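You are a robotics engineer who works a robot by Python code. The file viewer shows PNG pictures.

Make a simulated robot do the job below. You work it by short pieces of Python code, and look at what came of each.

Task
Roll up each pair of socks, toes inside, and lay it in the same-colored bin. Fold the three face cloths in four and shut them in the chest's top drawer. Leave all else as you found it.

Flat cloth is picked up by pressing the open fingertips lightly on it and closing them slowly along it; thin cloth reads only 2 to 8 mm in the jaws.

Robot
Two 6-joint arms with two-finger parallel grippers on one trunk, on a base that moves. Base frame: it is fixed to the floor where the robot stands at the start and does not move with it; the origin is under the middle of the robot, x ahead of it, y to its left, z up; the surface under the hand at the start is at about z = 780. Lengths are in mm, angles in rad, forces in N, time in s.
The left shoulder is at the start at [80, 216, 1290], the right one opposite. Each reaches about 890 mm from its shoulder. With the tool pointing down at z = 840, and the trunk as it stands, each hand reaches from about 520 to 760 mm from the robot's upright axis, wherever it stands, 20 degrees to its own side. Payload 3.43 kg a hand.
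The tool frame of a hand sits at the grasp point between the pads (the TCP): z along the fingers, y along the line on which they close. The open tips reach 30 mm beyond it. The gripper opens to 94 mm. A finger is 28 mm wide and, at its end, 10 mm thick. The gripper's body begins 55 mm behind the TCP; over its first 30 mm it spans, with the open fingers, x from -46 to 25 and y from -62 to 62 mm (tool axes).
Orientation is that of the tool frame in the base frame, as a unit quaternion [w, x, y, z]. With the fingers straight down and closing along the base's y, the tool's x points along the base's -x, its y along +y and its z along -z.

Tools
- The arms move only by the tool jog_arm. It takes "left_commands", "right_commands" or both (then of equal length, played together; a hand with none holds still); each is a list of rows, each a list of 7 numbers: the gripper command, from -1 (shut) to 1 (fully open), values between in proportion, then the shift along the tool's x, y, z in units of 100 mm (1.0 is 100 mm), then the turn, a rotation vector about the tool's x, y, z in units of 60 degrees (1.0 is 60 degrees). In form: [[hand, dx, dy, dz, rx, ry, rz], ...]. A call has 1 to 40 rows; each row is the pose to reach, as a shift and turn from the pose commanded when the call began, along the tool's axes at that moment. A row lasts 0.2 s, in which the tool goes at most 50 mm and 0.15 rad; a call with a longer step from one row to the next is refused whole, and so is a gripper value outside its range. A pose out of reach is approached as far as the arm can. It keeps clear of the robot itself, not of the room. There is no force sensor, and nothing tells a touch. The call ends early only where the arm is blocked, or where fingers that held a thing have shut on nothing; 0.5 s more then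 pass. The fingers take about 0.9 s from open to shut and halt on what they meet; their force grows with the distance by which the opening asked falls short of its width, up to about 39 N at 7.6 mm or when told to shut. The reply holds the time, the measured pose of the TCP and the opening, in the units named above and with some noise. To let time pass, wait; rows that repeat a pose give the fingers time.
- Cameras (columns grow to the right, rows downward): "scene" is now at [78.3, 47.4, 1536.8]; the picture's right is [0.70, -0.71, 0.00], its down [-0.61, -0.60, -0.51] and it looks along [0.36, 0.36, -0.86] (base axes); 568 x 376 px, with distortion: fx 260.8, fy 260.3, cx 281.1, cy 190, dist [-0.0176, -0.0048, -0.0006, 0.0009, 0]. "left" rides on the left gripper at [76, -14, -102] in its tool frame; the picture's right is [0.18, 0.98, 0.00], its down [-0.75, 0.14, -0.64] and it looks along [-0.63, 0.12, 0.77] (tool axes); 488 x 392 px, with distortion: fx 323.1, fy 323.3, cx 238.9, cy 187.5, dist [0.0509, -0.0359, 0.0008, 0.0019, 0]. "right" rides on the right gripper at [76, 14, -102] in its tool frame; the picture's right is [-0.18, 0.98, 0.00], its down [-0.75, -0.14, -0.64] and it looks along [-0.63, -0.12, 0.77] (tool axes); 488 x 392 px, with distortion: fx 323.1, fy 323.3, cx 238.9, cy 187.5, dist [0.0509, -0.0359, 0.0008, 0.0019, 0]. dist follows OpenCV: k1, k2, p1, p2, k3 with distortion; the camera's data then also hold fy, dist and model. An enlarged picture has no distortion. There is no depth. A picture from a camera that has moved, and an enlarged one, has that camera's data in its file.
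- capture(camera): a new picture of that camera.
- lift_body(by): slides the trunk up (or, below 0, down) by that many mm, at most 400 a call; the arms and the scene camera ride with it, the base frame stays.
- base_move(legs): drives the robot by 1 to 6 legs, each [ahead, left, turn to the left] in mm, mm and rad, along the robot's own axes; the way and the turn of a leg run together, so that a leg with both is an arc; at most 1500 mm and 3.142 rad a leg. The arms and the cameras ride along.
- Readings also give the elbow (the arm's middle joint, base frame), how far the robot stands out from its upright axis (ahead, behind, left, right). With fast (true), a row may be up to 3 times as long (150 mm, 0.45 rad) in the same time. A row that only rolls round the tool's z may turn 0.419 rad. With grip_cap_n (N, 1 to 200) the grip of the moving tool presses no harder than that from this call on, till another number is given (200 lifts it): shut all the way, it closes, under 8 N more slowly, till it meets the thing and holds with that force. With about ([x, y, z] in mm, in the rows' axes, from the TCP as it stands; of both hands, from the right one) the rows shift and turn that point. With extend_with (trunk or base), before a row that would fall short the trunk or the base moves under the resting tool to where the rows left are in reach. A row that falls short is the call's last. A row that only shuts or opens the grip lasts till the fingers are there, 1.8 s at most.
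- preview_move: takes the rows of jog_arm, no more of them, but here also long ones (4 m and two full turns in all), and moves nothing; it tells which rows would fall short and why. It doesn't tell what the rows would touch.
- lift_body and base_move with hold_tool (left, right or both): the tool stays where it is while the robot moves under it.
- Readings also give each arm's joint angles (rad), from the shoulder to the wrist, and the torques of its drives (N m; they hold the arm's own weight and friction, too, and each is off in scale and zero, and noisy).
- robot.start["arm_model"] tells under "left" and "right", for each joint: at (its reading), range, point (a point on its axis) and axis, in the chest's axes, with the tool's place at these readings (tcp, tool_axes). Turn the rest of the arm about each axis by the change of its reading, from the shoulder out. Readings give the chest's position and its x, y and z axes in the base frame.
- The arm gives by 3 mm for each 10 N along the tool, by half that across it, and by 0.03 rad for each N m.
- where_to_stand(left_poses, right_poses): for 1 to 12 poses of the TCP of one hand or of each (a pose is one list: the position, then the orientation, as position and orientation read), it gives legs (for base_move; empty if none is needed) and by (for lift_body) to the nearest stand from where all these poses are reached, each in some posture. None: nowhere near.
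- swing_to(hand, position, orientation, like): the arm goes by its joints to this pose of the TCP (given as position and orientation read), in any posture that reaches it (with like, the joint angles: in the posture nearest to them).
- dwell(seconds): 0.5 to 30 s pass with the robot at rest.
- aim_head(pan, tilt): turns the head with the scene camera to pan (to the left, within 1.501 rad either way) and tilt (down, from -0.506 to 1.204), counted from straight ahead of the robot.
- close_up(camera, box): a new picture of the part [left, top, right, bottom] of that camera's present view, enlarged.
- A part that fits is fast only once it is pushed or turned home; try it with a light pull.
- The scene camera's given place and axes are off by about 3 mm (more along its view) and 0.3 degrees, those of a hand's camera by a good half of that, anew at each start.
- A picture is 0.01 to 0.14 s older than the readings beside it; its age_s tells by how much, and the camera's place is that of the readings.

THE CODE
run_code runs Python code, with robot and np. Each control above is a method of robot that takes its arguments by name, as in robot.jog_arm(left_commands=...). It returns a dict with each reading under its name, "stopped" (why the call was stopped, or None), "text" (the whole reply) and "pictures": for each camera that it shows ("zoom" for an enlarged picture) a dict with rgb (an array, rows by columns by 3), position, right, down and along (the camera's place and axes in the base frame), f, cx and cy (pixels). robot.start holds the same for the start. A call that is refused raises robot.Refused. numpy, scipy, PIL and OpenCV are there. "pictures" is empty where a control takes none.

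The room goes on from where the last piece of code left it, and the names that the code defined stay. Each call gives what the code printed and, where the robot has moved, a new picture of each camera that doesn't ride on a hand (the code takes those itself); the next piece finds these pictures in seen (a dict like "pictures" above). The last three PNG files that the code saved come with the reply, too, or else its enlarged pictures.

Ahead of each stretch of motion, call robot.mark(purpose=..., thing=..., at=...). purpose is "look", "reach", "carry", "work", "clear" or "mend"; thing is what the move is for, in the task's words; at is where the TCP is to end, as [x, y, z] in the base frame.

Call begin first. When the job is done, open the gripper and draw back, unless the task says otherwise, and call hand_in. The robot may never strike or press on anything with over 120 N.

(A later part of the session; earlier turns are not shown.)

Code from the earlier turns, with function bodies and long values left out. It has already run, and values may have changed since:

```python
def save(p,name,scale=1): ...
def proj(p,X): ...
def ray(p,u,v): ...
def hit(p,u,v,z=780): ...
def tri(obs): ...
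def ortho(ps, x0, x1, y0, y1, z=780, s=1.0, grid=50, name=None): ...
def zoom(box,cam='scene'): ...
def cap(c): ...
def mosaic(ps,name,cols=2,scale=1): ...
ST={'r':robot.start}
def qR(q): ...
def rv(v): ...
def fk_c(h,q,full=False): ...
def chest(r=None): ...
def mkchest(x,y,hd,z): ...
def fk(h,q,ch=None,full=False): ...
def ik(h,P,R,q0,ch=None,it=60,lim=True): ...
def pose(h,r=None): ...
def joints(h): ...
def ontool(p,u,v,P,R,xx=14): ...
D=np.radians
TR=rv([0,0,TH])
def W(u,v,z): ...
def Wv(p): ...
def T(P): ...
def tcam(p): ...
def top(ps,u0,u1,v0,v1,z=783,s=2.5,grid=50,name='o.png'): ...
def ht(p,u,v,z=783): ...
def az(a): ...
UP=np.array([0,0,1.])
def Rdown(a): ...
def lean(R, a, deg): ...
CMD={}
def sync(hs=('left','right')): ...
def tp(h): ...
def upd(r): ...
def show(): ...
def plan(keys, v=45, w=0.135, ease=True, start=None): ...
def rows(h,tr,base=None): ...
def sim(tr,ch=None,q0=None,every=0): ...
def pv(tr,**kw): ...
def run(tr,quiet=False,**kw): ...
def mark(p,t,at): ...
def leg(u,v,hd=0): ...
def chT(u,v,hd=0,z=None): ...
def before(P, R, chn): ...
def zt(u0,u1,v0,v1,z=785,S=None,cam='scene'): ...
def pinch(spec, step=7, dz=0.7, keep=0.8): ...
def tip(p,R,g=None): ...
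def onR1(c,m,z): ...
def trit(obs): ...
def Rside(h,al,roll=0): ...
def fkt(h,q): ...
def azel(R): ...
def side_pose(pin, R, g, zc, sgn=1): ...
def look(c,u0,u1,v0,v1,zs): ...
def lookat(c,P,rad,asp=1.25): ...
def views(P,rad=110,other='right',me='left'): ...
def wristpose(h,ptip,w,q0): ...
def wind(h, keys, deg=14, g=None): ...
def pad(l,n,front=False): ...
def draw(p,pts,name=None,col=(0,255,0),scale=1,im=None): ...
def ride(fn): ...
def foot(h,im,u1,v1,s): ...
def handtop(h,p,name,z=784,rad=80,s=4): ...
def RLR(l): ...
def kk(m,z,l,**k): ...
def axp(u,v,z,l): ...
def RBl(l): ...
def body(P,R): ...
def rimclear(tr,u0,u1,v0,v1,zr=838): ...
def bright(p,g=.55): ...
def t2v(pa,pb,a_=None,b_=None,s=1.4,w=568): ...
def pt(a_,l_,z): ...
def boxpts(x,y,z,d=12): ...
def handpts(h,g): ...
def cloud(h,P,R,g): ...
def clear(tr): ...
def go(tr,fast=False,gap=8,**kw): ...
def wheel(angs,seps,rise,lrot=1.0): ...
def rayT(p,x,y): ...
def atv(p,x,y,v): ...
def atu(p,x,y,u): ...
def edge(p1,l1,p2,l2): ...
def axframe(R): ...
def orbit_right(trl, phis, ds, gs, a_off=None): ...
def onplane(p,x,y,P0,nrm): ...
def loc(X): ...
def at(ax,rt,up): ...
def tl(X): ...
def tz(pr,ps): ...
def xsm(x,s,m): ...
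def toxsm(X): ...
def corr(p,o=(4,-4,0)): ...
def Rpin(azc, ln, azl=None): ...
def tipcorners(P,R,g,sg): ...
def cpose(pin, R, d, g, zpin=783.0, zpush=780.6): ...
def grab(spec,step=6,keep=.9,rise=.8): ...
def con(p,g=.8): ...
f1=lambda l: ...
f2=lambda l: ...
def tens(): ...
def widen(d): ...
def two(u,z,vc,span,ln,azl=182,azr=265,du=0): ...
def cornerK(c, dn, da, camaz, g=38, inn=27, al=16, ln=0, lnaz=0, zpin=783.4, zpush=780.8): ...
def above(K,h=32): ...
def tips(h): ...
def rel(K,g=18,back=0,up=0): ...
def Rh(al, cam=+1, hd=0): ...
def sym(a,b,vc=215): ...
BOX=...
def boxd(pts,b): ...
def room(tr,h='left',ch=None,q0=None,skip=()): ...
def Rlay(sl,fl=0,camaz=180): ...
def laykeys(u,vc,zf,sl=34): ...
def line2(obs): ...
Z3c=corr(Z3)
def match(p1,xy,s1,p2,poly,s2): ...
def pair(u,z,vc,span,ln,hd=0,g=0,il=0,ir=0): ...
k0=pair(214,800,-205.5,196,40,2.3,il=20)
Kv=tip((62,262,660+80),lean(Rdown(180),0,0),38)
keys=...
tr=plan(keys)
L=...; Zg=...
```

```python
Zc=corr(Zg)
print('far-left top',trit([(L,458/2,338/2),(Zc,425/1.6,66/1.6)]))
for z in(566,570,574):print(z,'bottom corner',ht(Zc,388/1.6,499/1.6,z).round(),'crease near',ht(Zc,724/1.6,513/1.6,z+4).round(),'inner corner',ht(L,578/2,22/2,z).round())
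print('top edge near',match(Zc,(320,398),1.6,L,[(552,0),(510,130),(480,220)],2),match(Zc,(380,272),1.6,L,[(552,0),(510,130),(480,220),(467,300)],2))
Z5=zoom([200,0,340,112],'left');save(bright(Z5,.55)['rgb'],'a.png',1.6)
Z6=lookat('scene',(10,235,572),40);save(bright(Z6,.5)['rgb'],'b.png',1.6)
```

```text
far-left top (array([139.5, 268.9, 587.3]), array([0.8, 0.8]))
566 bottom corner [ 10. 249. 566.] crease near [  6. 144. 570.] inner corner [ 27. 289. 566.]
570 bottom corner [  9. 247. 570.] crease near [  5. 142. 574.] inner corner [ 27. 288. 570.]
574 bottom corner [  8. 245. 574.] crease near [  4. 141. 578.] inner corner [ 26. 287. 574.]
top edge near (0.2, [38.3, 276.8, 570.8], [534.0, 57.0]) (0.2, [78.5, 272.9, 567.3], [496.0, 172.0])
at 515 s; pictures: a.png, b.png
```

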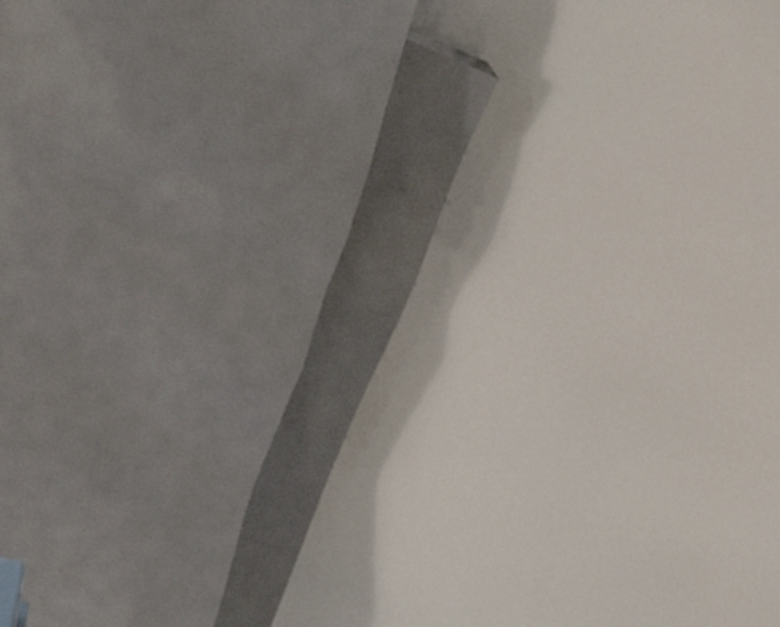

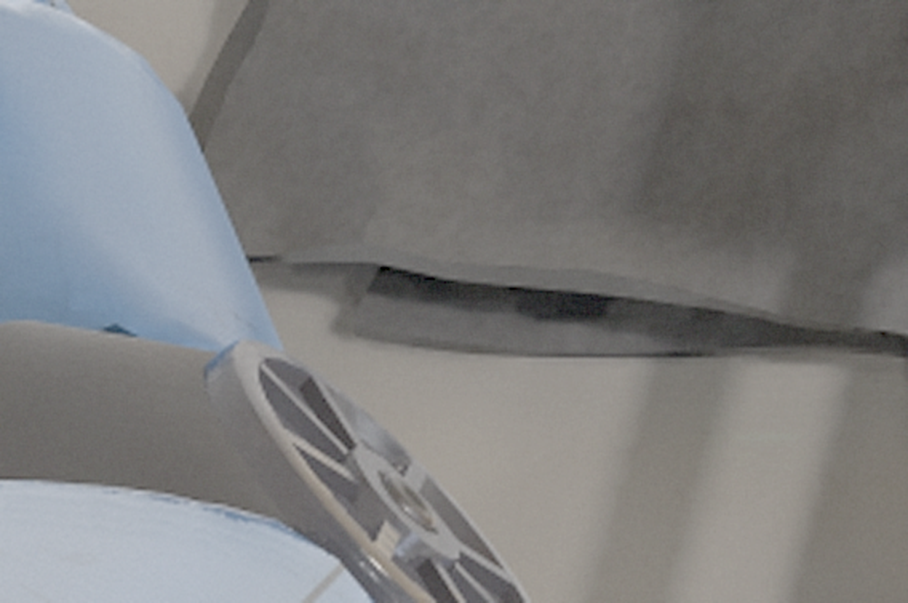

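```python
ZF=562.5;OFF=np.array([1.5,1.6,2.0])
BOX['floor']=(-81,400,60,370,540,ZF)
dg=az(-90-5)
KG=cpose((64,259),Rdown(175),dg,44,ZF+7.2,ZF+1.6);KG=(KG[0]-OFF,KG[1],KG[2])
ch=chT(-329,-301,.8,1255);q0,_,_=ik('left',Wv(above(KG)[0]),TR@KG[1],joints('left'),ch,it=200)
tt={'left':[above(KG),KG]};sim(tt,ch,{'left':q0});room({'left':[(a[0]+OFF,a[1],a[2]) for a in tt['left']]},ch=ch,q0=q0)
tr=plan([{'left':above(KG,30+65)}]);room(tr)
if go(tr):
    ride(lambda: robot.lift_body(by=-65));show()
    L1=L;L=cap('left');save(bright(L,.7)['rgb'],'a.png',2);handtop('left',bright(L,.7),'o.png',z=ZF+8,rad=70,s=5)
```

```text
left 2 rows; worst 0.0 min [ 50.  30.   0.  20.   4. -79. -58.] max [ 50.  38.   0.  42.   5. -65. -57.] end [ 50.  38.   0.  20.   5. -65. -58.] elbow zmin 961
hand {'panel': (51, 0), 'railL': (9, 1), 'floor': (0, 1), 'chest': (49, 0)}
forearm {'railL': (56, 1), 'chest': (55, 1), 'shirts': (69, 1)}
hand {'panel': (56, 0), 'railL': (37, 1), 'chest': (49, 1)}
forearm {}
left 2 rows; worst 0.0 min [ 49.  25.   0.  41.   2. -79. -57.] max [ 50.  31.   0.  51.   4. -78. -52.] end [ 50.  31.   0.  41.   4. -78. -57.] elbow zmin 1008
hand gap min 666 at row 0 lowest {'left': 656}
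every row is in reach
t 516.2 stopped None chest [-329.1 -300.3 1319.7] hd 0.8
  left [ 66.6 285.2 691.3] err [1.9 2.3 1.6] [ 0.   0.3 -0.2] open 43.7 q [ 50.  31.   0.  41.   4. -78. -57.] tau [-0.33, 16.39, -0.02, 6.86, -0.07, -0.18, 0.12]
  right [ 214.2 -479.   962.1] err [-0.5  1.1  1.4] [-0.  -0.4  0.1] open 36.7 q [ -5.   3.   0. 124.  -4. -89. -20.] tau [-0.27, 7.56, -0.33, 9.45, -0.17, 0.54, 0.05]
t 517.5 stopped None chest [-329.4 -300.9 1254.7] hd 0.8
  left [ 66.5 284.6 627. ] err [1.9 2.  2. ] [ 0.1  0.3 -0.2] open 43.7 q [ 50.  31.   0.  41.   4. -78. -57.] tau [-0.01, 17.16, 0.0, 6.44, 0.02, 0.0, 0.06]
  right [ 213.7 -479.4  897.6] err [-0.9  1.1  1.8] [-0.1 -0.4  0.1] open 36.7 q [ -5.   3.   0. 124.  -4. -89. -20.] tau [-0.06, 7.2, -0.01, 9.28, -0.07, 0.63, 0.09]
at 518 s; pictures: scene, a.png, o.png
```

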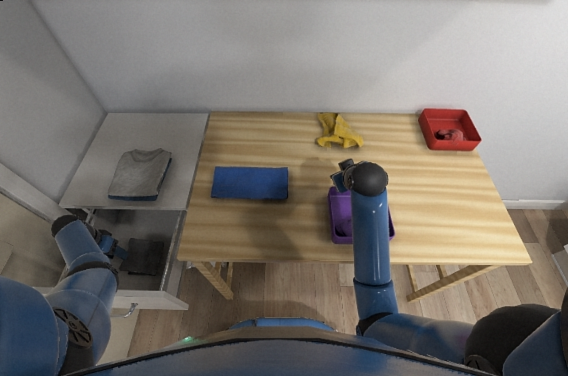

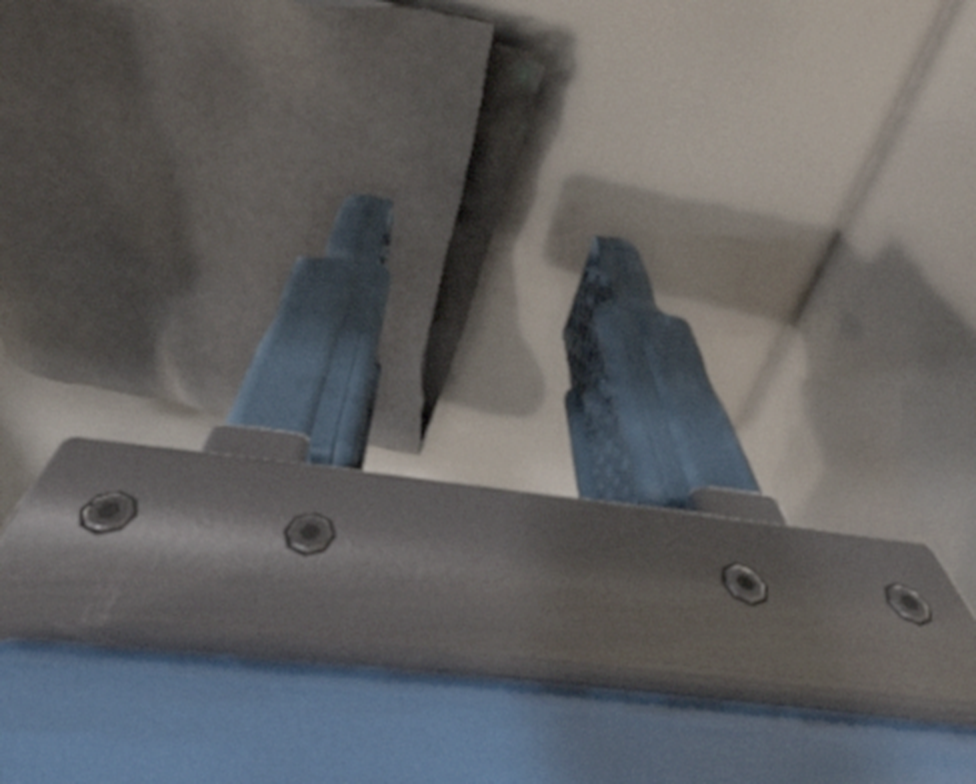

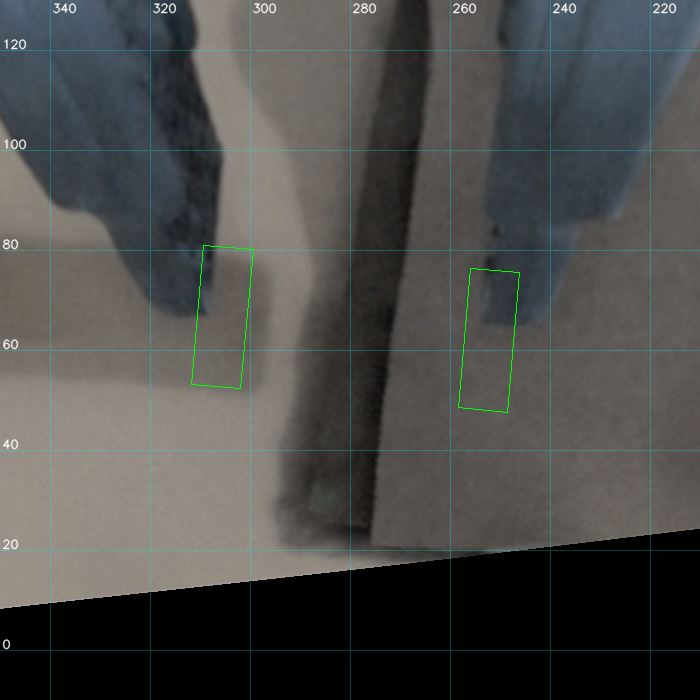

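```python
Z7=zoom([200,0,340,112],'left');save(con(bright(Z7,.55),1.5)['rgb'],'a.png',1.6)
print(line2([(L1,850/2,5/2),(L1,737/2,238/2),(L,950/2,10/2),(L,835/2,240/2),(L,795/2,325/2),(Z3c,195/1.6,545/1.6),(Z3c,333/1.6,186/1.6)]))
print(line2([(L1,850/2,5/2),(L1,737/2,238/2),(L,950/2,10/2),(L,835/2,240/2),(L,795/2,325/2)]))
print(trit([(L1,458/2,338/2),(L,420/2,453/2)]))
```

```text
(array([378.8, 548.4]), array([ 0.6,  1.3, -0.5, -0.8, -0.1, -1.7,  1.2]))
(array([360.7, 584.4]), array([-0.3,  0.3, -0. , -0.2,  0.3]))
(array([135.9, 268.7, 593.2]), array([0.2, 0.2]))
at 518 s; pictures: a.png
```

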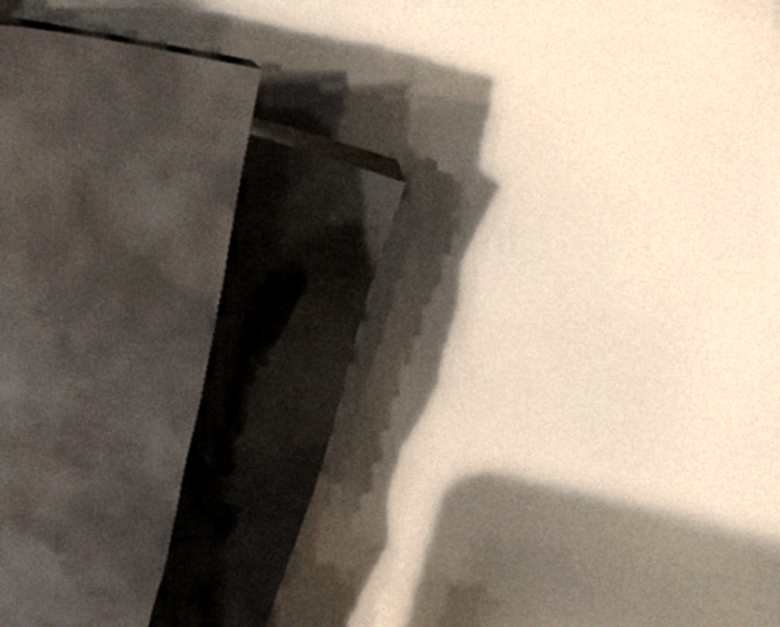

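```python
print('inner corner',trit([(Z5,497/1.6,77/1.6),(Z7,405/1.6,180/1.6)]))
print('shadow notch',trit([(Z5,552/1.6,88/1.6),(Z7,499/1.6,186/1.6)]))
print(T(Z5['position']),T(Z7['position']))
```

```text
inner corner (array([ 27.8, 288.6, 570. ]), array([0., 0.]))
shadow notch (array([ 29.1, 296.6, 562.2]), array([0.1, 0.1]))
[-12.7 248.3 795.2] [ -9.4 289.2 730.8]
at 518 s; pictures: none, as the robot has not moved
```

```python
KG=cpose((64,258),Rdown(175),dg,44,ZF+7.4,ZF+1.8);KG=(KG[0]-OFF,KG[1],KG[2])
mark('mend','grey face cloth: even its halves',KG[0])
tr=plan([{'left':above(KG,10),'v':20},{'left':KG,'v':7}])
if go(tr):
    e=T(ST['r']['left_position'])-CMD['left'][0];print(e)
    if e[2]<6:
        run(grab({'left':dg},rise=1.0,keep=.95))
        L=cap('left');save(bright(L,.7)['rgb'],'a.png',2)
        S=cap('scene');Zg=zt(-20,150,130,340,z=[566,600],S=S);save(bright(Zg,.55)['rgb'],'b.png',1.6)
```

```text
left 4 rows; worst 0.0 min [ 50.  32.   0.  22.   4. -75. -58.] max [ 50.  38.   0.  37.   5. -66. -57.] end [ 50.  38.   0.  22.   5. -66. -58.] elbow zmin 967
hand gap min 683 at row 0 lowest {'left': 561}
every row is in reach
t 518.6 stopped None chest [-329.7 -301.3 1254.8] hd 0.8
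  left [ 66.7 283.5 598.4] err [2.  1.5 3.5] [ 0.   0.3 -0.2] open 43.7 q [ 50.  38.   0.  22.   4. -66. -58.] tau [-0.03, 16.59, 0.07, 5.23, 0.02, 0.26, 0.05]
  right [ 213.6 -479.8  897.6] err [-1.   0.8  1.8] [ 0.1 -0.4  0.2] open 36.7 q [ -5.   3.   0. 124.  -4. -89. -20.] tau [-0.22, 7.02, -0.25, 9.11, -0.12, 0.61, 0.03]
[2.  1.5 3.5]
t 521.1 stopped None chest [-329.8 -301.3 1254.7] hd 0.8
  left [ 65.3 268.1 602.7] err [2.1 3.5 4.6] [ 0.5 -0.4 -0.1] open 2.7 q [ 49.  30.   0.  38.   4. -73. -56.] tau [-0.84, 12.4, 0.01, 4.65, 0.16, -0.23, 0.11]
  right [ 213.5 -479.7  897.4] err [-1.   0.9  1.6] [ 0.1 -0.4  0.2] open 36.7 q [ -5.   3.   0. 124.  -4. -89. -20.] tau [0.05, 7.63, 0.09, 9.65, -0.1, 0.53, 0.04]
at 522 s; pictures: scene, a.png, b.png
```

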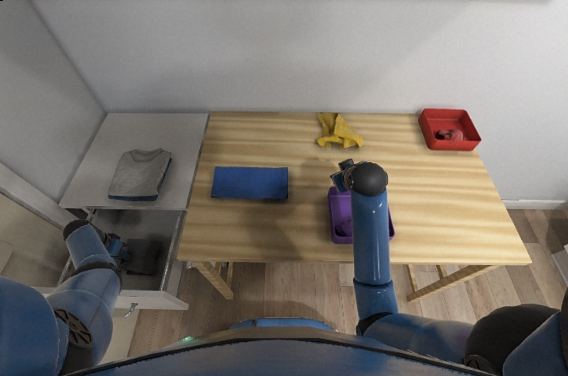

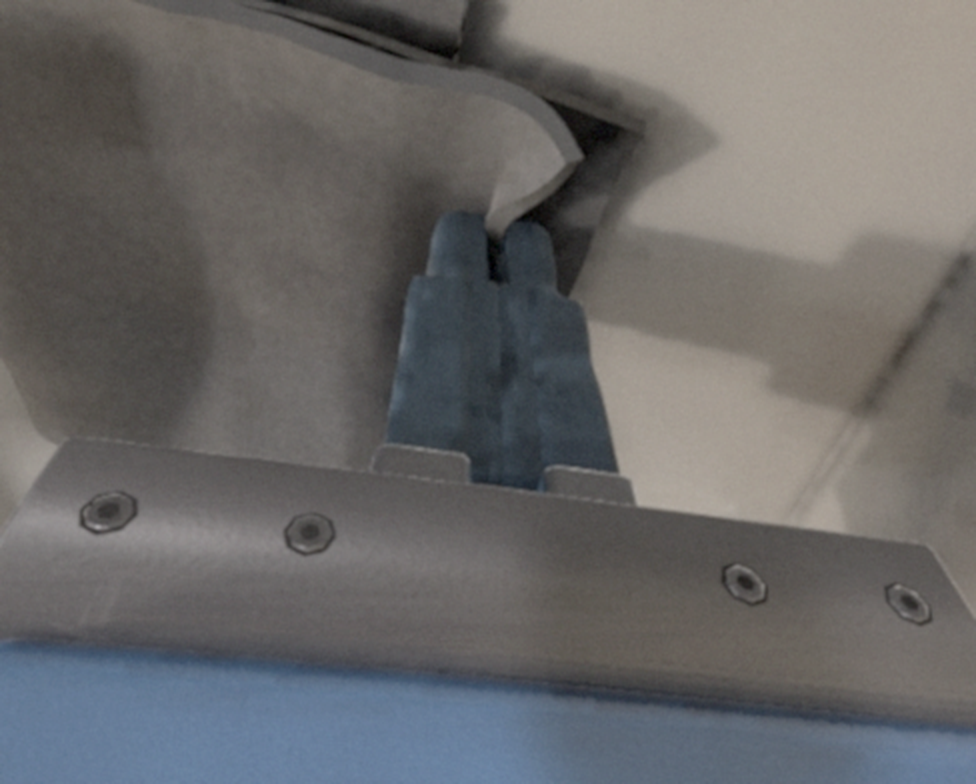

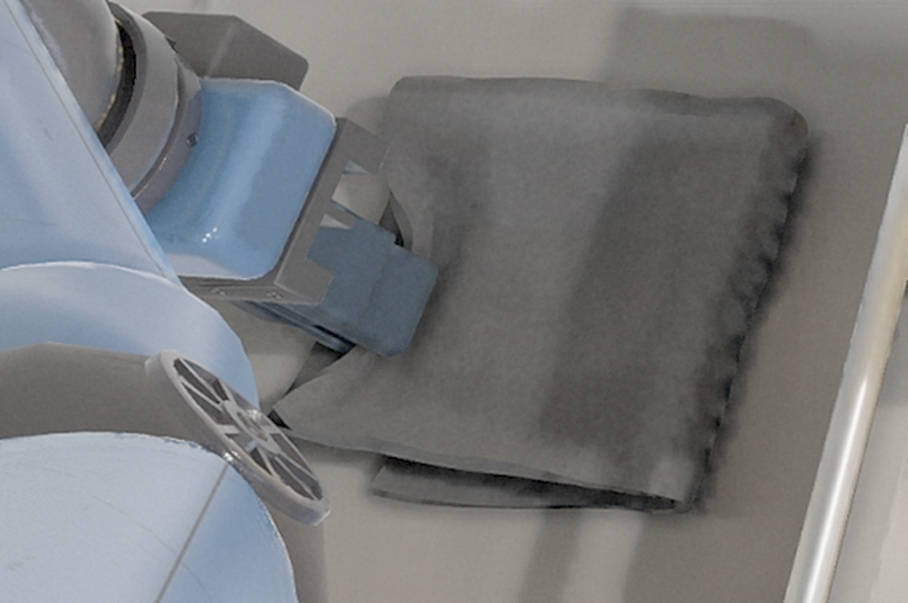

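```python
def tiltR(R,d,deg):
    sg=np.sign(R[:,1]@d);cur=np.arcsin(sg*R[2,1]);axr=np.cross(sg*R[:,1],UP);axr/=np.linalg.norm(axr)
    return rv(axr*(D(deg)-cur))@R
def pinpose(pin,R,d,g,z,off=0):
    sg=np.sign(R[:,1]@d);return (np.array([pin[0],pin[1],z])-R[:,1]*sg*g/2-30*R[:,2]-off,R,g)
def grab2(pin,R,d,g0,zpin,zpush,off=0,step=5,gend=7):
    s=abs(R[2,1]);n=int(np.ceil(g0/step));out=[]
    for i in range(1,n+4):
        g=g0*max(0,1-i/n);ge=max(gend,g0*np.clip(1-(i-.5)/n,0,1))
        P,_,_=pinpose(pin,R,d,ge,max(zpin,zpush+ge*s),off);out.append((P,R,g))
    return out
P,R=CMD['left'];sh=np.array([-12,-45,0.])
mark('mend','grey face cloth: even its halves',P+sh)
tr=plan([{'left':(P+sh+UP*1.0,R,0)}],v=14);run(tr)
L=cap('left');save(bright(L,.7)['rgb'],'a.png',2);handtop('left',bright(L,.7),'o.png',z=ZF+5,rad=70,s=5)
S=cap('scene');Zg=zt(-30,140,80,300,z=[566,600],S=S);save(bright(Zg,.55)['rgb'],'b.png',1.6)
```

```text
t 523.3 stopped None chest [-329.6 -301.1 1254.7] hd 0.8
  left [ 53.8 222.6 603. ] err [2.6 3.1 3.9] [ 0.5 -0.4 -0.1] open 2.7 q [ 46.  19.   0.  56.   5. -80. -53.] tau [-0.31, 10.28, -0.02, 5.24, 0.11, -0.34, 0.09]
  right [ 213.6 -479.6  897.4] err [-0.9  1.   1.6] [ 0.1 -0.4  0.2] open 36.7 q [ -5.   3.   0. 124.  -4. -89. -20.] tau [-0.02, 7.53, -0.24, 9.65, -0.11, 0.57, 0.07]
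at 523 s; pictures: scene, a.png, o.png, b.png
```

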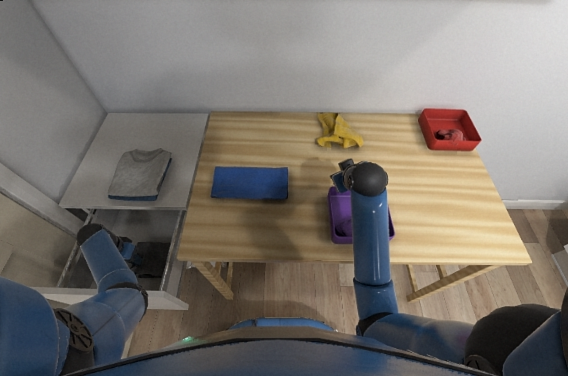

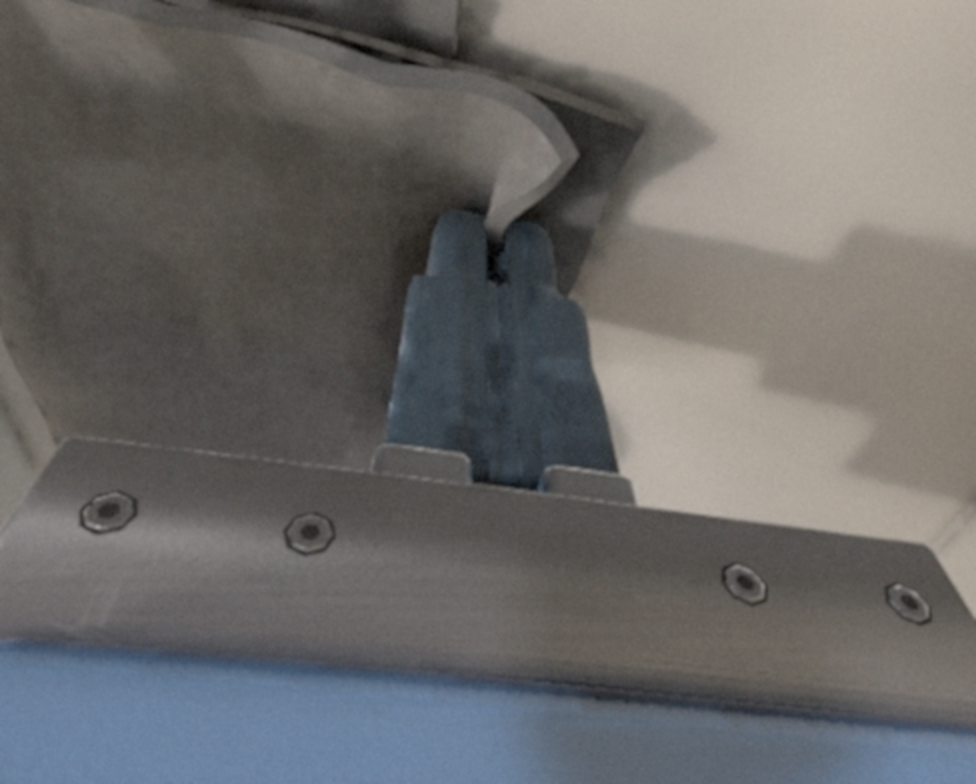

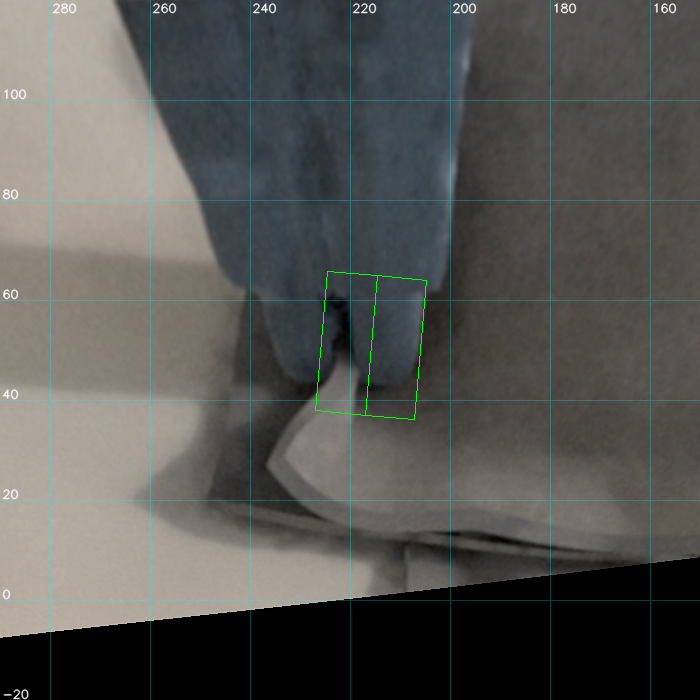

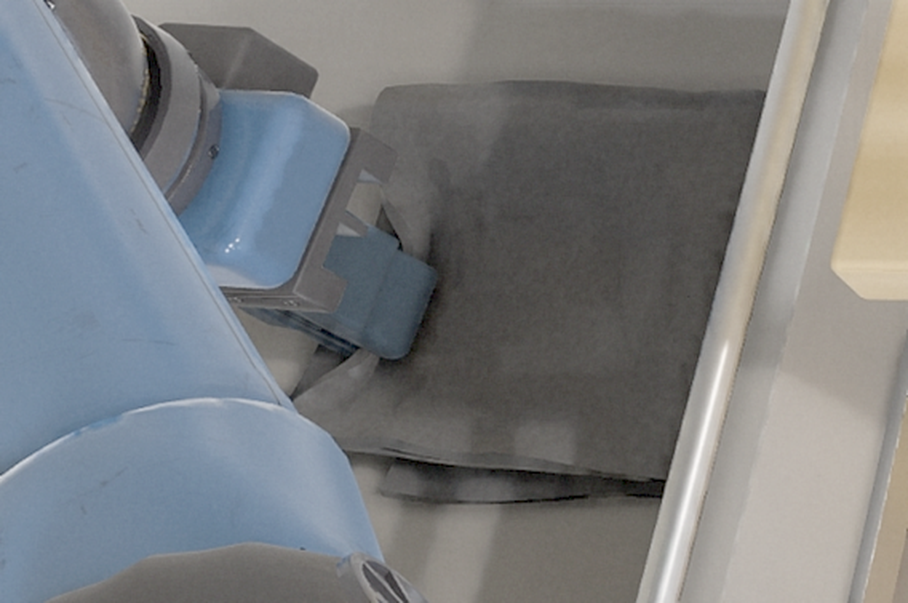

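```python
OFF=np.array([2.0,2.0,1.9]);dg=az(-97);pin=(53,217.5)
R7=tiltR(Rdown(174),dg,8);R16=tiltR(Rdown(173),dg,16)
rows_=[pinpose(pin,R7,dg,12,ZF+10,OFF)[:2]+(14,),pinpose(pin,R7,dg,26,ZF+11,OFF)[:2]+(28,),pinpose(pin,tiltR(Rdown(173.5),dg,12),dg,38,ZF+13,OFF)[:2]+(40,),pinpose(pin,R16,dg,40,ZF+13,OFF),pinpose(pin,R16,dg,40,ZF+.5+40*np.sin(D(16)),OFF)]
g2=grab2(pin,R16,dg,40,ZF+8.0,ZF+.5,OFF)
tt={'left':rows_+g2};room({'left':[(a[0]+OFF,a[1],a[2]) for a in tt['left']]});sim(tt);r=pv(tt)
if 'every row' in r['text']:
    run({'left':rows_})
    L=cap('left');save(bright(L,.7)['rgb'],'a.png',2)
```

```text
hand {'panel': (39, 0), 'railL': (36, 3), 'floor': (-2, 4)}
forearm {'panel': (58, 0), 'railL': (56, 4), 'chest': (59, 3), 'shirts': (74, 3)}
left 16 rows; worst 0.0 min [ 47.  21.   0.  28.   5. -80. -61.] max [ 50.  34.   0.  52.   9. -76. -55.] end [ 49.  29.   0.  38.   9. -80. -59.] elbow zmin 930
every row is in reach
t 524.6 stopped None chest [-329.6 -301.4 1254.7] hd 0.8
  left [ 56.2 245.  598.1] err [1.8 2.2 2.6] [ 0.   0.  -0.5] open 39.8 q [ 50.  34.   0.  28.   9. -76. -61.] tau [-0.17, 15.07, -0.02, 4.52, -0.01, -0.25, 0.04]
  right [ 213.6 -479.7  897.4] err [-0.9  0.9  1.6] [ 0.1 -0.4  0.2] open 36.7 q [ -5.   3.   0. 124.  -4. -89. -20.] tau [-0.02, 7.82, -0.08, 9.33, -0.07, 0.6, 0.01]
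at 525 s; pictures: scene, a.png
```

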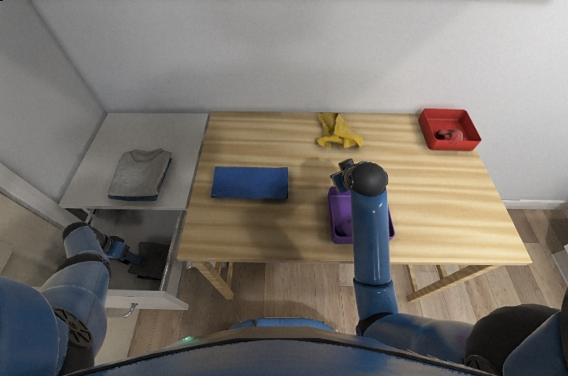

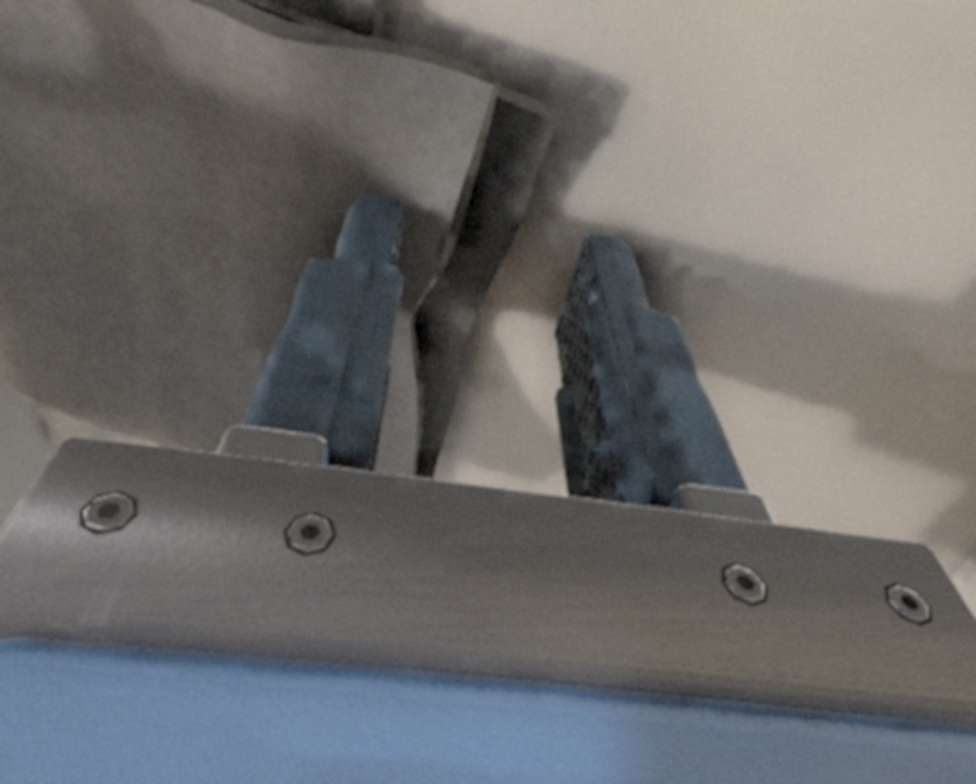

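```python
run({'left':g2})
L=cap('left');save(bright(L,.7)['rgb'],'a.png',2)
```

```text
t 527.4 stopped None chest [-329.9 -301.5 1254.7] hd 0.8
  left [ 54.2 229.6 600.4] err [1.8 2.5 3.9] [ 0.1  0.  -0.5] open 4.3 q [ 49.  29.   0.  38.   9. -81. -59.] tau [-0.51, 13.02, 0.01, 4.96, 0.19, 0.18, 0.09]
  right [ 213.4 -479.8  897.5] err [-1.2  0.7  1.7] [ 0.1 -0.4  0.2] open 36.7 q [ -5.   3.   0. 124.  -4. -89. -20.] tau [0.1, 7.74, -0.31, 9.57, -0.1, 0.55, 0.03]
at 527 s; pictures: scene, a.png
```

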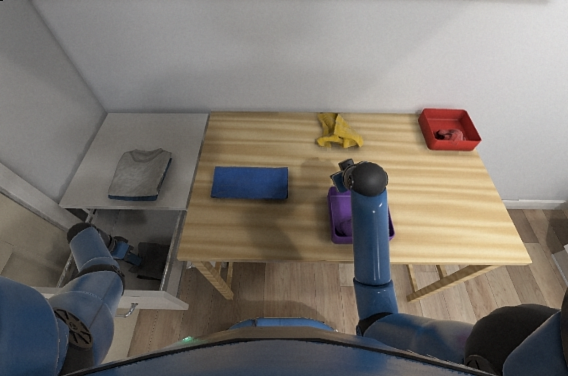

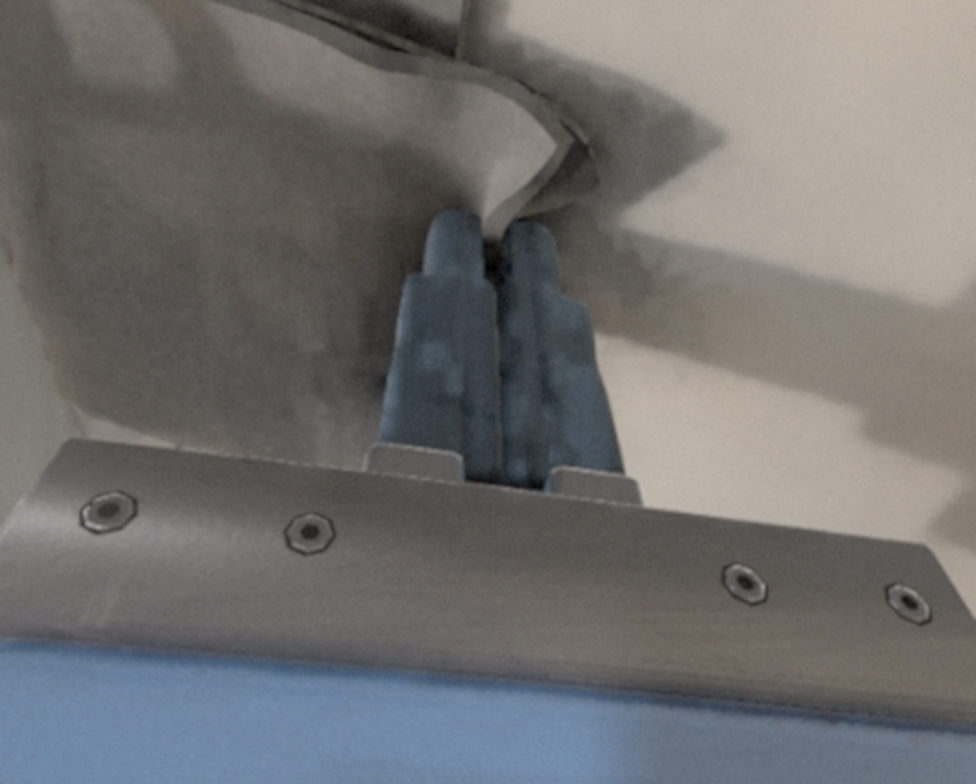

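```python
t0=tips('left');R0=CMD['left'][1];Rz=lambda a:rv([0,0,D(a)])
R1=Rz(5)@R0
keys=[{'left':tip(t0+[-1,-6,24],R0,0),'v':16},{'left':tip(t0+[-7,-46,56],Rz(3)@R0,0),'v':22},{'left':tip(t0+[-13,-42,32],R1,0),'v':18},{'left':tip(t0+[-14,-28,13],R1,0),'v':12}]
tr=plan(keys);room(tr)
if go(tr):
    L=cap('left');save(bright(L,.7)['rgb'],'a.png',2);handtop('left',bright(L,.7),'o.png',z=ZF+10,rad=70,s=5)
    S=cap('scene');Zg=zt(-30,140,80,300,z=[566,600],S=S);save(bright(Zg,.55)['rgb'],'b.png',1.6)
```

```text
hand {'panel': (24, 6), 'railL': (55, 0), 'floor': (9, 0)}
forearm {'panel': (49, 7), 'railL': (73, 0), 'chest': (64, 0), 'shirts': (78, 0)}
left 9 rows; worst 0.0 min [ 46.  15.   0.  41.   9. -97. -59.] max [ 49.  27.   0.  70.  10. -82. -50.] end [ 48.  19.   0.  56.  10. -88. -53.] elbow zmin 914
hand gap min 591 at row 4 lowest {'left': 572}
every row is in reach
t 529.6 stopped None chest [-329.3 -301.  1254.7] hd 0.8
  left [ 38.6 201.1 611.8] err [0.9 2.  2.3] [ 0.2 -0.2 -0.3] open 3.9 q [ 48.  19.   0.  57.  10. -88. -53.] tau [0.32, 12.15, -0.06, 6.46, -0.13, -0.03, 0.15]
  right [ 213.8 -479.5  897.3] err [-0.7  1.   1.5] [ 0.1 -0.4  0.2] open 36.7 q [ -5.   3.   0. 124.  -4. -89. -20.] tau [0.07, 7.7, -0.25, 9.46, -0.12, 0.57, 0.05]
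at 530 s; pictures: scene, a.png, o.png, b.png
```

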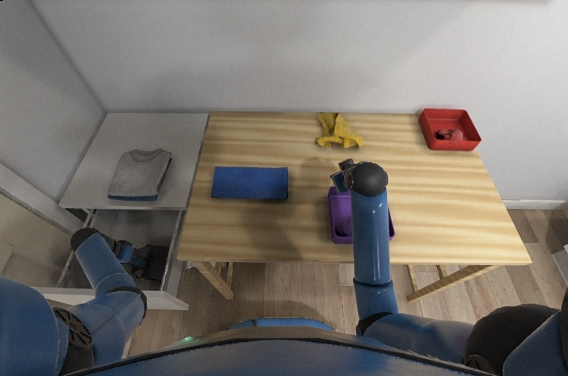

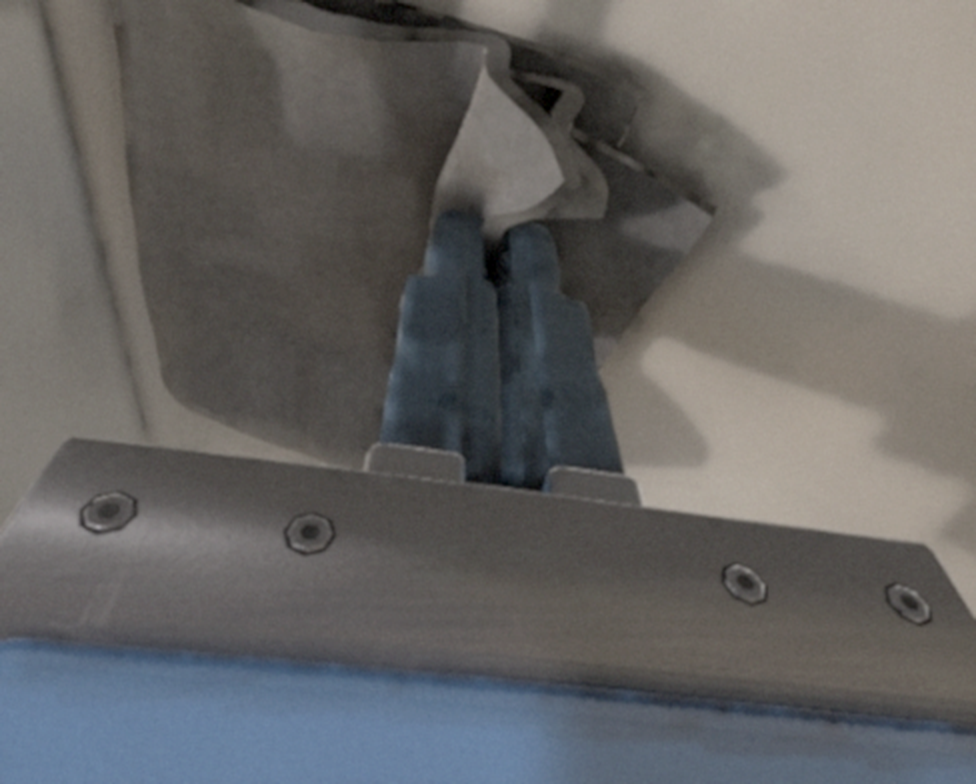

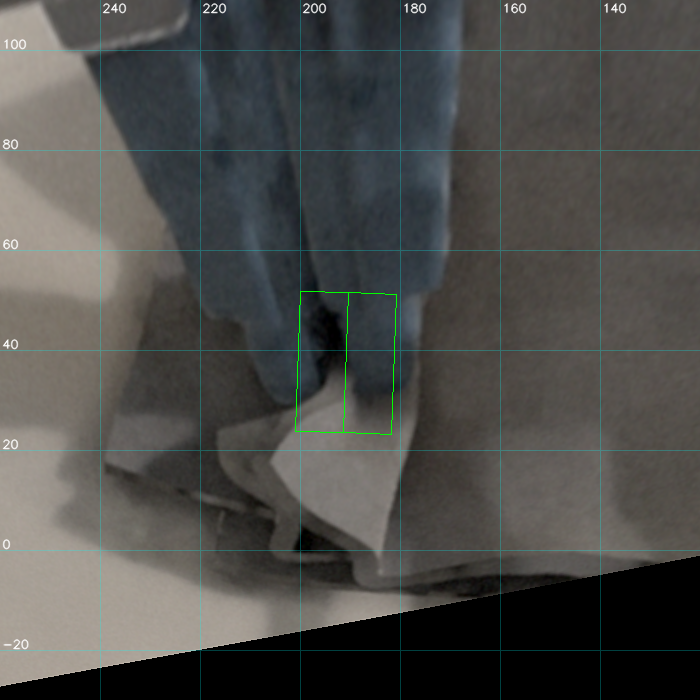

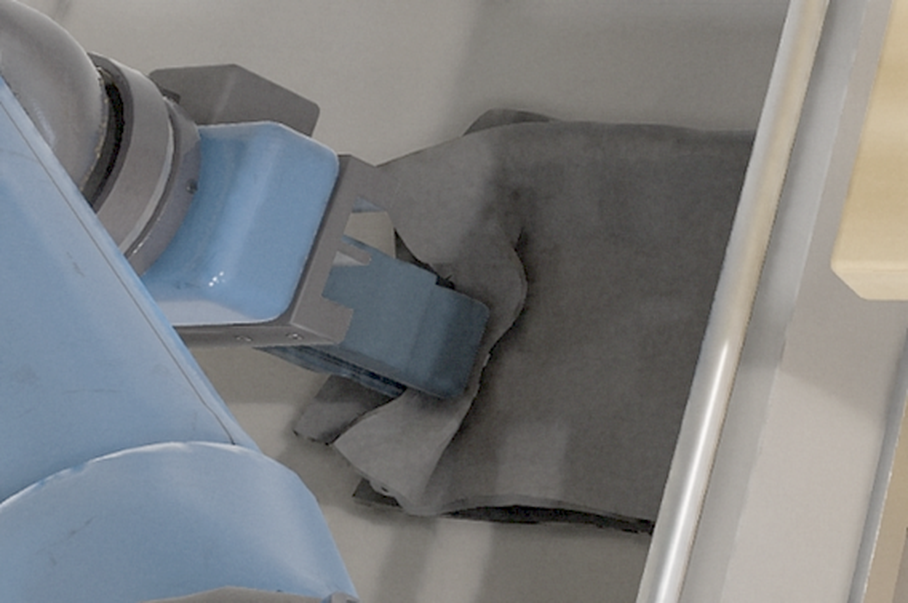

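```python
def Rc(sl,fl=0,camaz=180): return lean(lean(Rdown(camaz),0,fl),90,sl)   # sl>0: tips toward the left
keys=[{'left':tip((45,160,650),Rc(-10,0,179),0),'v':26},{'left':tip((62,175,750),Rc(-4,4),0),'v':32},{'left':tip((75,235,828),Rc(0,12),0),'v':32}]
tr=plan(keys);room(tr)
mark('mend','grey face cloth: hang it straight and fold again',keys[-1]['left'][0])
if go(tr):
    L=cap('left');save(bright(L,.7)['rgb'],'a.png',2)
    S=cap('scene');Zg=zt(-30,180,120,330,z=[566,830],S=S);save(bright(Zg,.55)['rgb'],'b.png',1.6)
```

```text
hand {'panel': (24, 0), 'floor': (24, 0)}
forearm {'panel': (51, 0)}
left 11 rows; worst 0.0 min [  42.    8.    0.   62.    6. -114.  -51.] max [ 48.  16.   0. 107.  10. -90. -41.] end [  48.   16.    0.  107.   10. -114.  -44.] elbow zmin 902
hand gap min 540 at row 6 lowest {'left': 587}
every row is in reach
t 532.3 stopped None chest [-329.2 -300.8 1254.7] hd 0.8
  left [ 70.1 236.1 859.2] err [1.4 1.1 1.9] [ 0.   0.2 -0.3] open 3.9 q [  48.   17.    0.  106.   10. -115.  -44.] tau [-0.59, 13.3, -0.03, 6.87, -0.03, 0.35, 0.09]
  right [ 213.8 -479.3  897.3] err [-0.8  1.2  1.5] [ 0.1 -0.4  0.2] open 36.7 q [ -5.   3.   0. 124.  -4. -89. -20.] tau [0.06, 7.6, -0.05, 9.62, -0.12, 0.55, 0.05]
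at 533 s; pictures: scene, a.png, b.png
```

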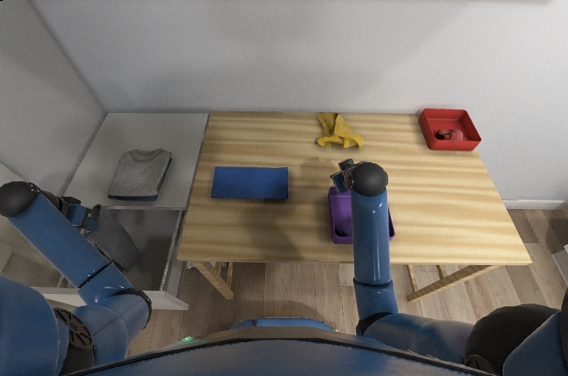

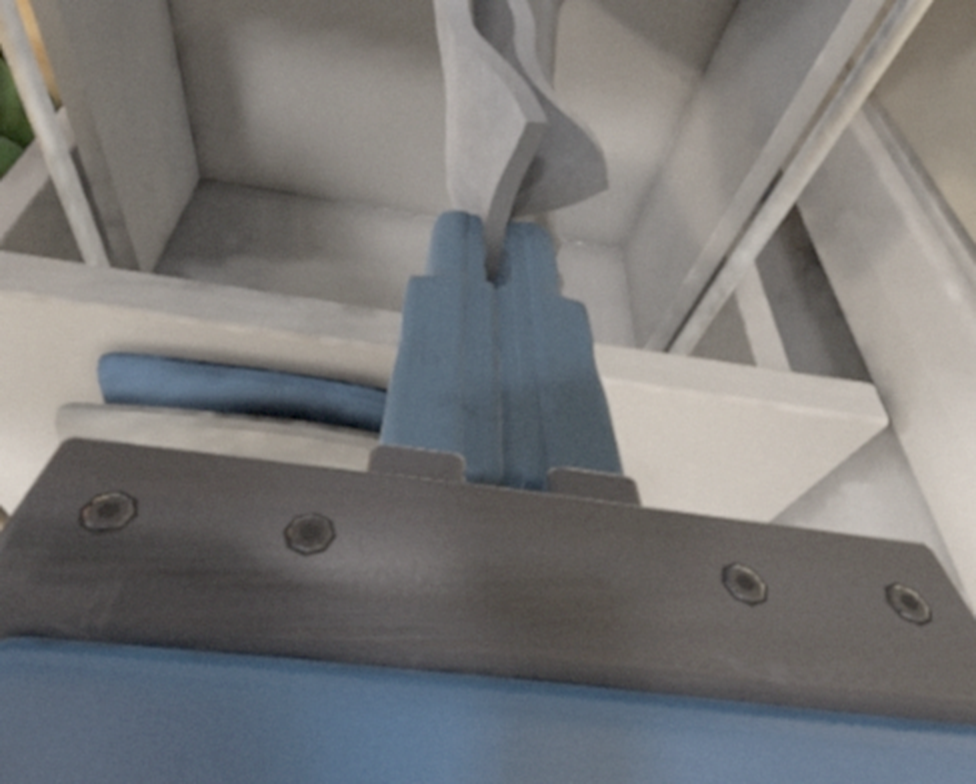

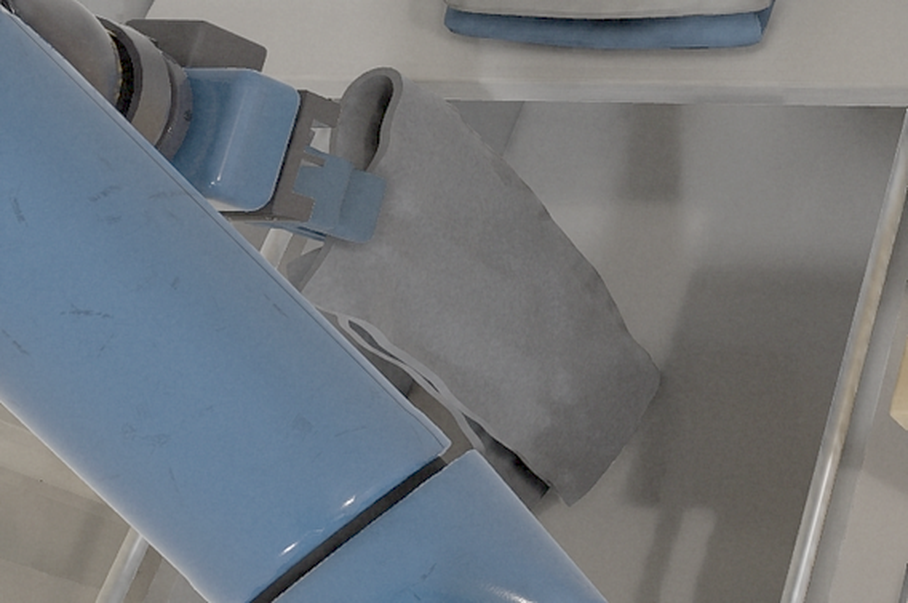

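```python
Zc=corr(Zg);print([ht(Zc,x/1.6,y/1.6,592).round() for x,y in[(568,503),(660,375),(530,508)]])
keys=[{'left':tip((77,222,802),Rc(2,11),0),'v':20},{'left':tip((80,176,772),Rc(6,8),0),'v':24},{'left':tip((82,122,718),Rc(6,3),0),'v':24},{'left':tip((82,102,692),Rc(2,0),0),'v':20}]
tr=plan(keys);room(tr)
mark('work','grey face cloth: second fold',keys[-1]['left'][0])
if go(tr):
    L=cap('left');save(bright(L,.7)['rgb'],'a.png',2)
    S=cap('scene');Zg=zt(-10,180,60,300,z=[566,690],S=S);save(bright(Zg,.55)['rgb'],'b.png',1.6)
```

```text
[array([ 13., 238., 592.]), array([ 84., 210., 592.]), array([ 10., 257., 592.])]
hand {'railR': (26, 9), 'chest': (36, 9), 'table': (37, 9), 'shirts': (51, 9)}
forearm {}
left 10 rows; worst 0.0 min [  27.    3.    0.   98.   -4. -113.  -44.] max [  47.   15.    0.  109.    9. -101.  -28.] end [  27.    4.    0.   98.   -2. -101.  -28.] elbow zmin 895
hand gap min 463 at row 9 lowest {'left': 692}
every row is in reach
t 535.5 stopped None chest [-329.4 -300.9 1254.7] hd 0.8
  left [ 82.4 102.3 723.5] err [0.4 1.3 1.5] [ 0.2 -0.2 -0.3] open 3.5 q [  27.    4.    0.   99.   -2. -101.  -29.] tau [-0.06, 9.03, 0.0, 7.73, -0.05, 0.04, 0.05]
  right [ 213.8 -479.4  897.3] err [-0.8  1.1  1.5] [ 0.1 -0.4  0.2] open 36.7 q [ -5.   3.   0. 124.  -4. -89. -20.] tau [-0.06, 7.61, -0.04, 9.3, -0.11, 0.57, 0.04]
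at 536 s; pictures: scene, a.png, b.png
```

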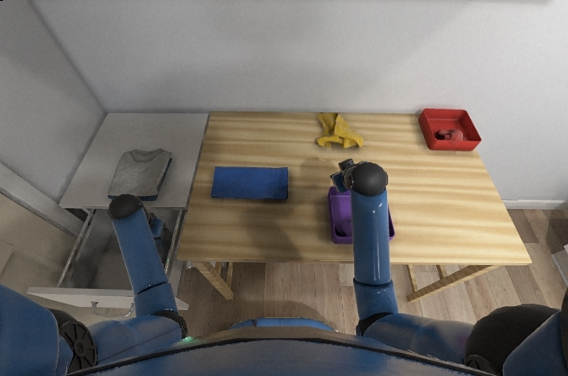

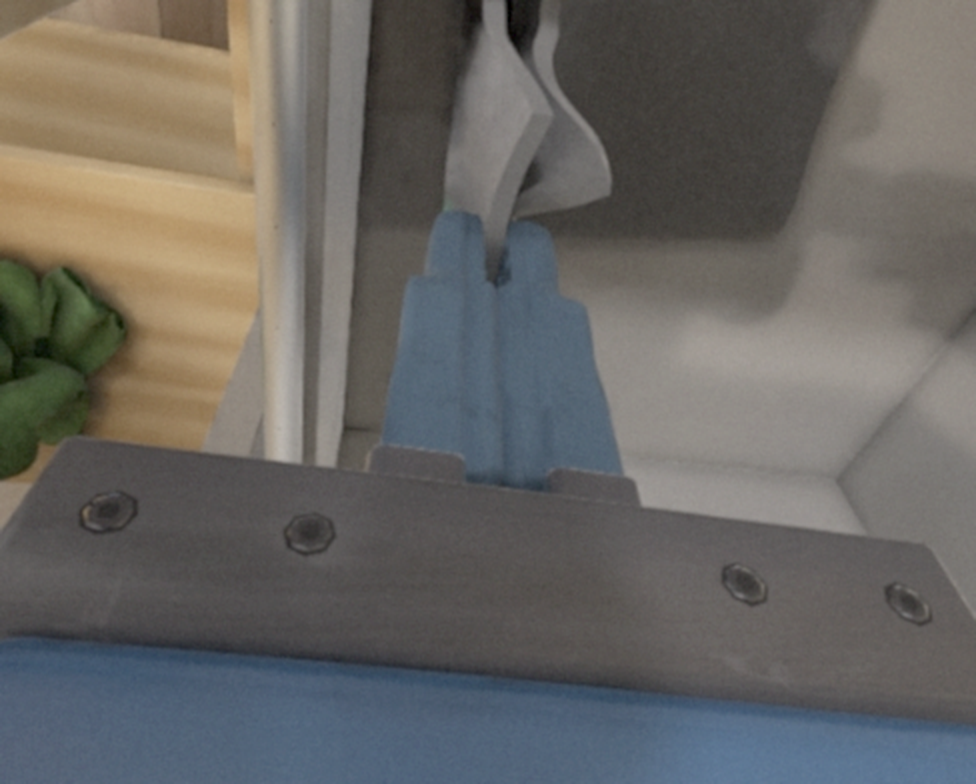

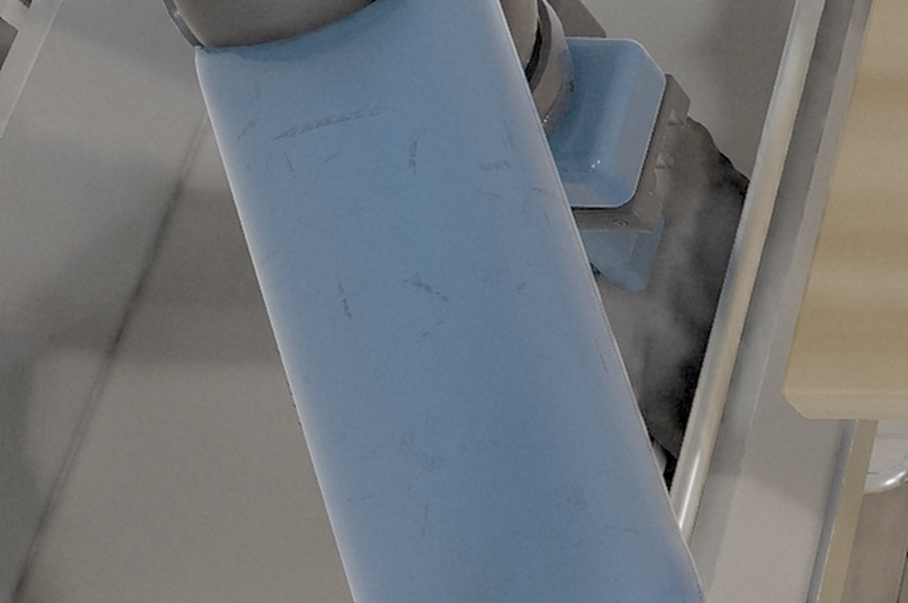

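```python
top([con(bright(L,.6),1.3)],0,190,70,270,z=ZF+8,s=4,grid=20,name='o.png')
```

```text
at 536 s; pictures: o.png
```

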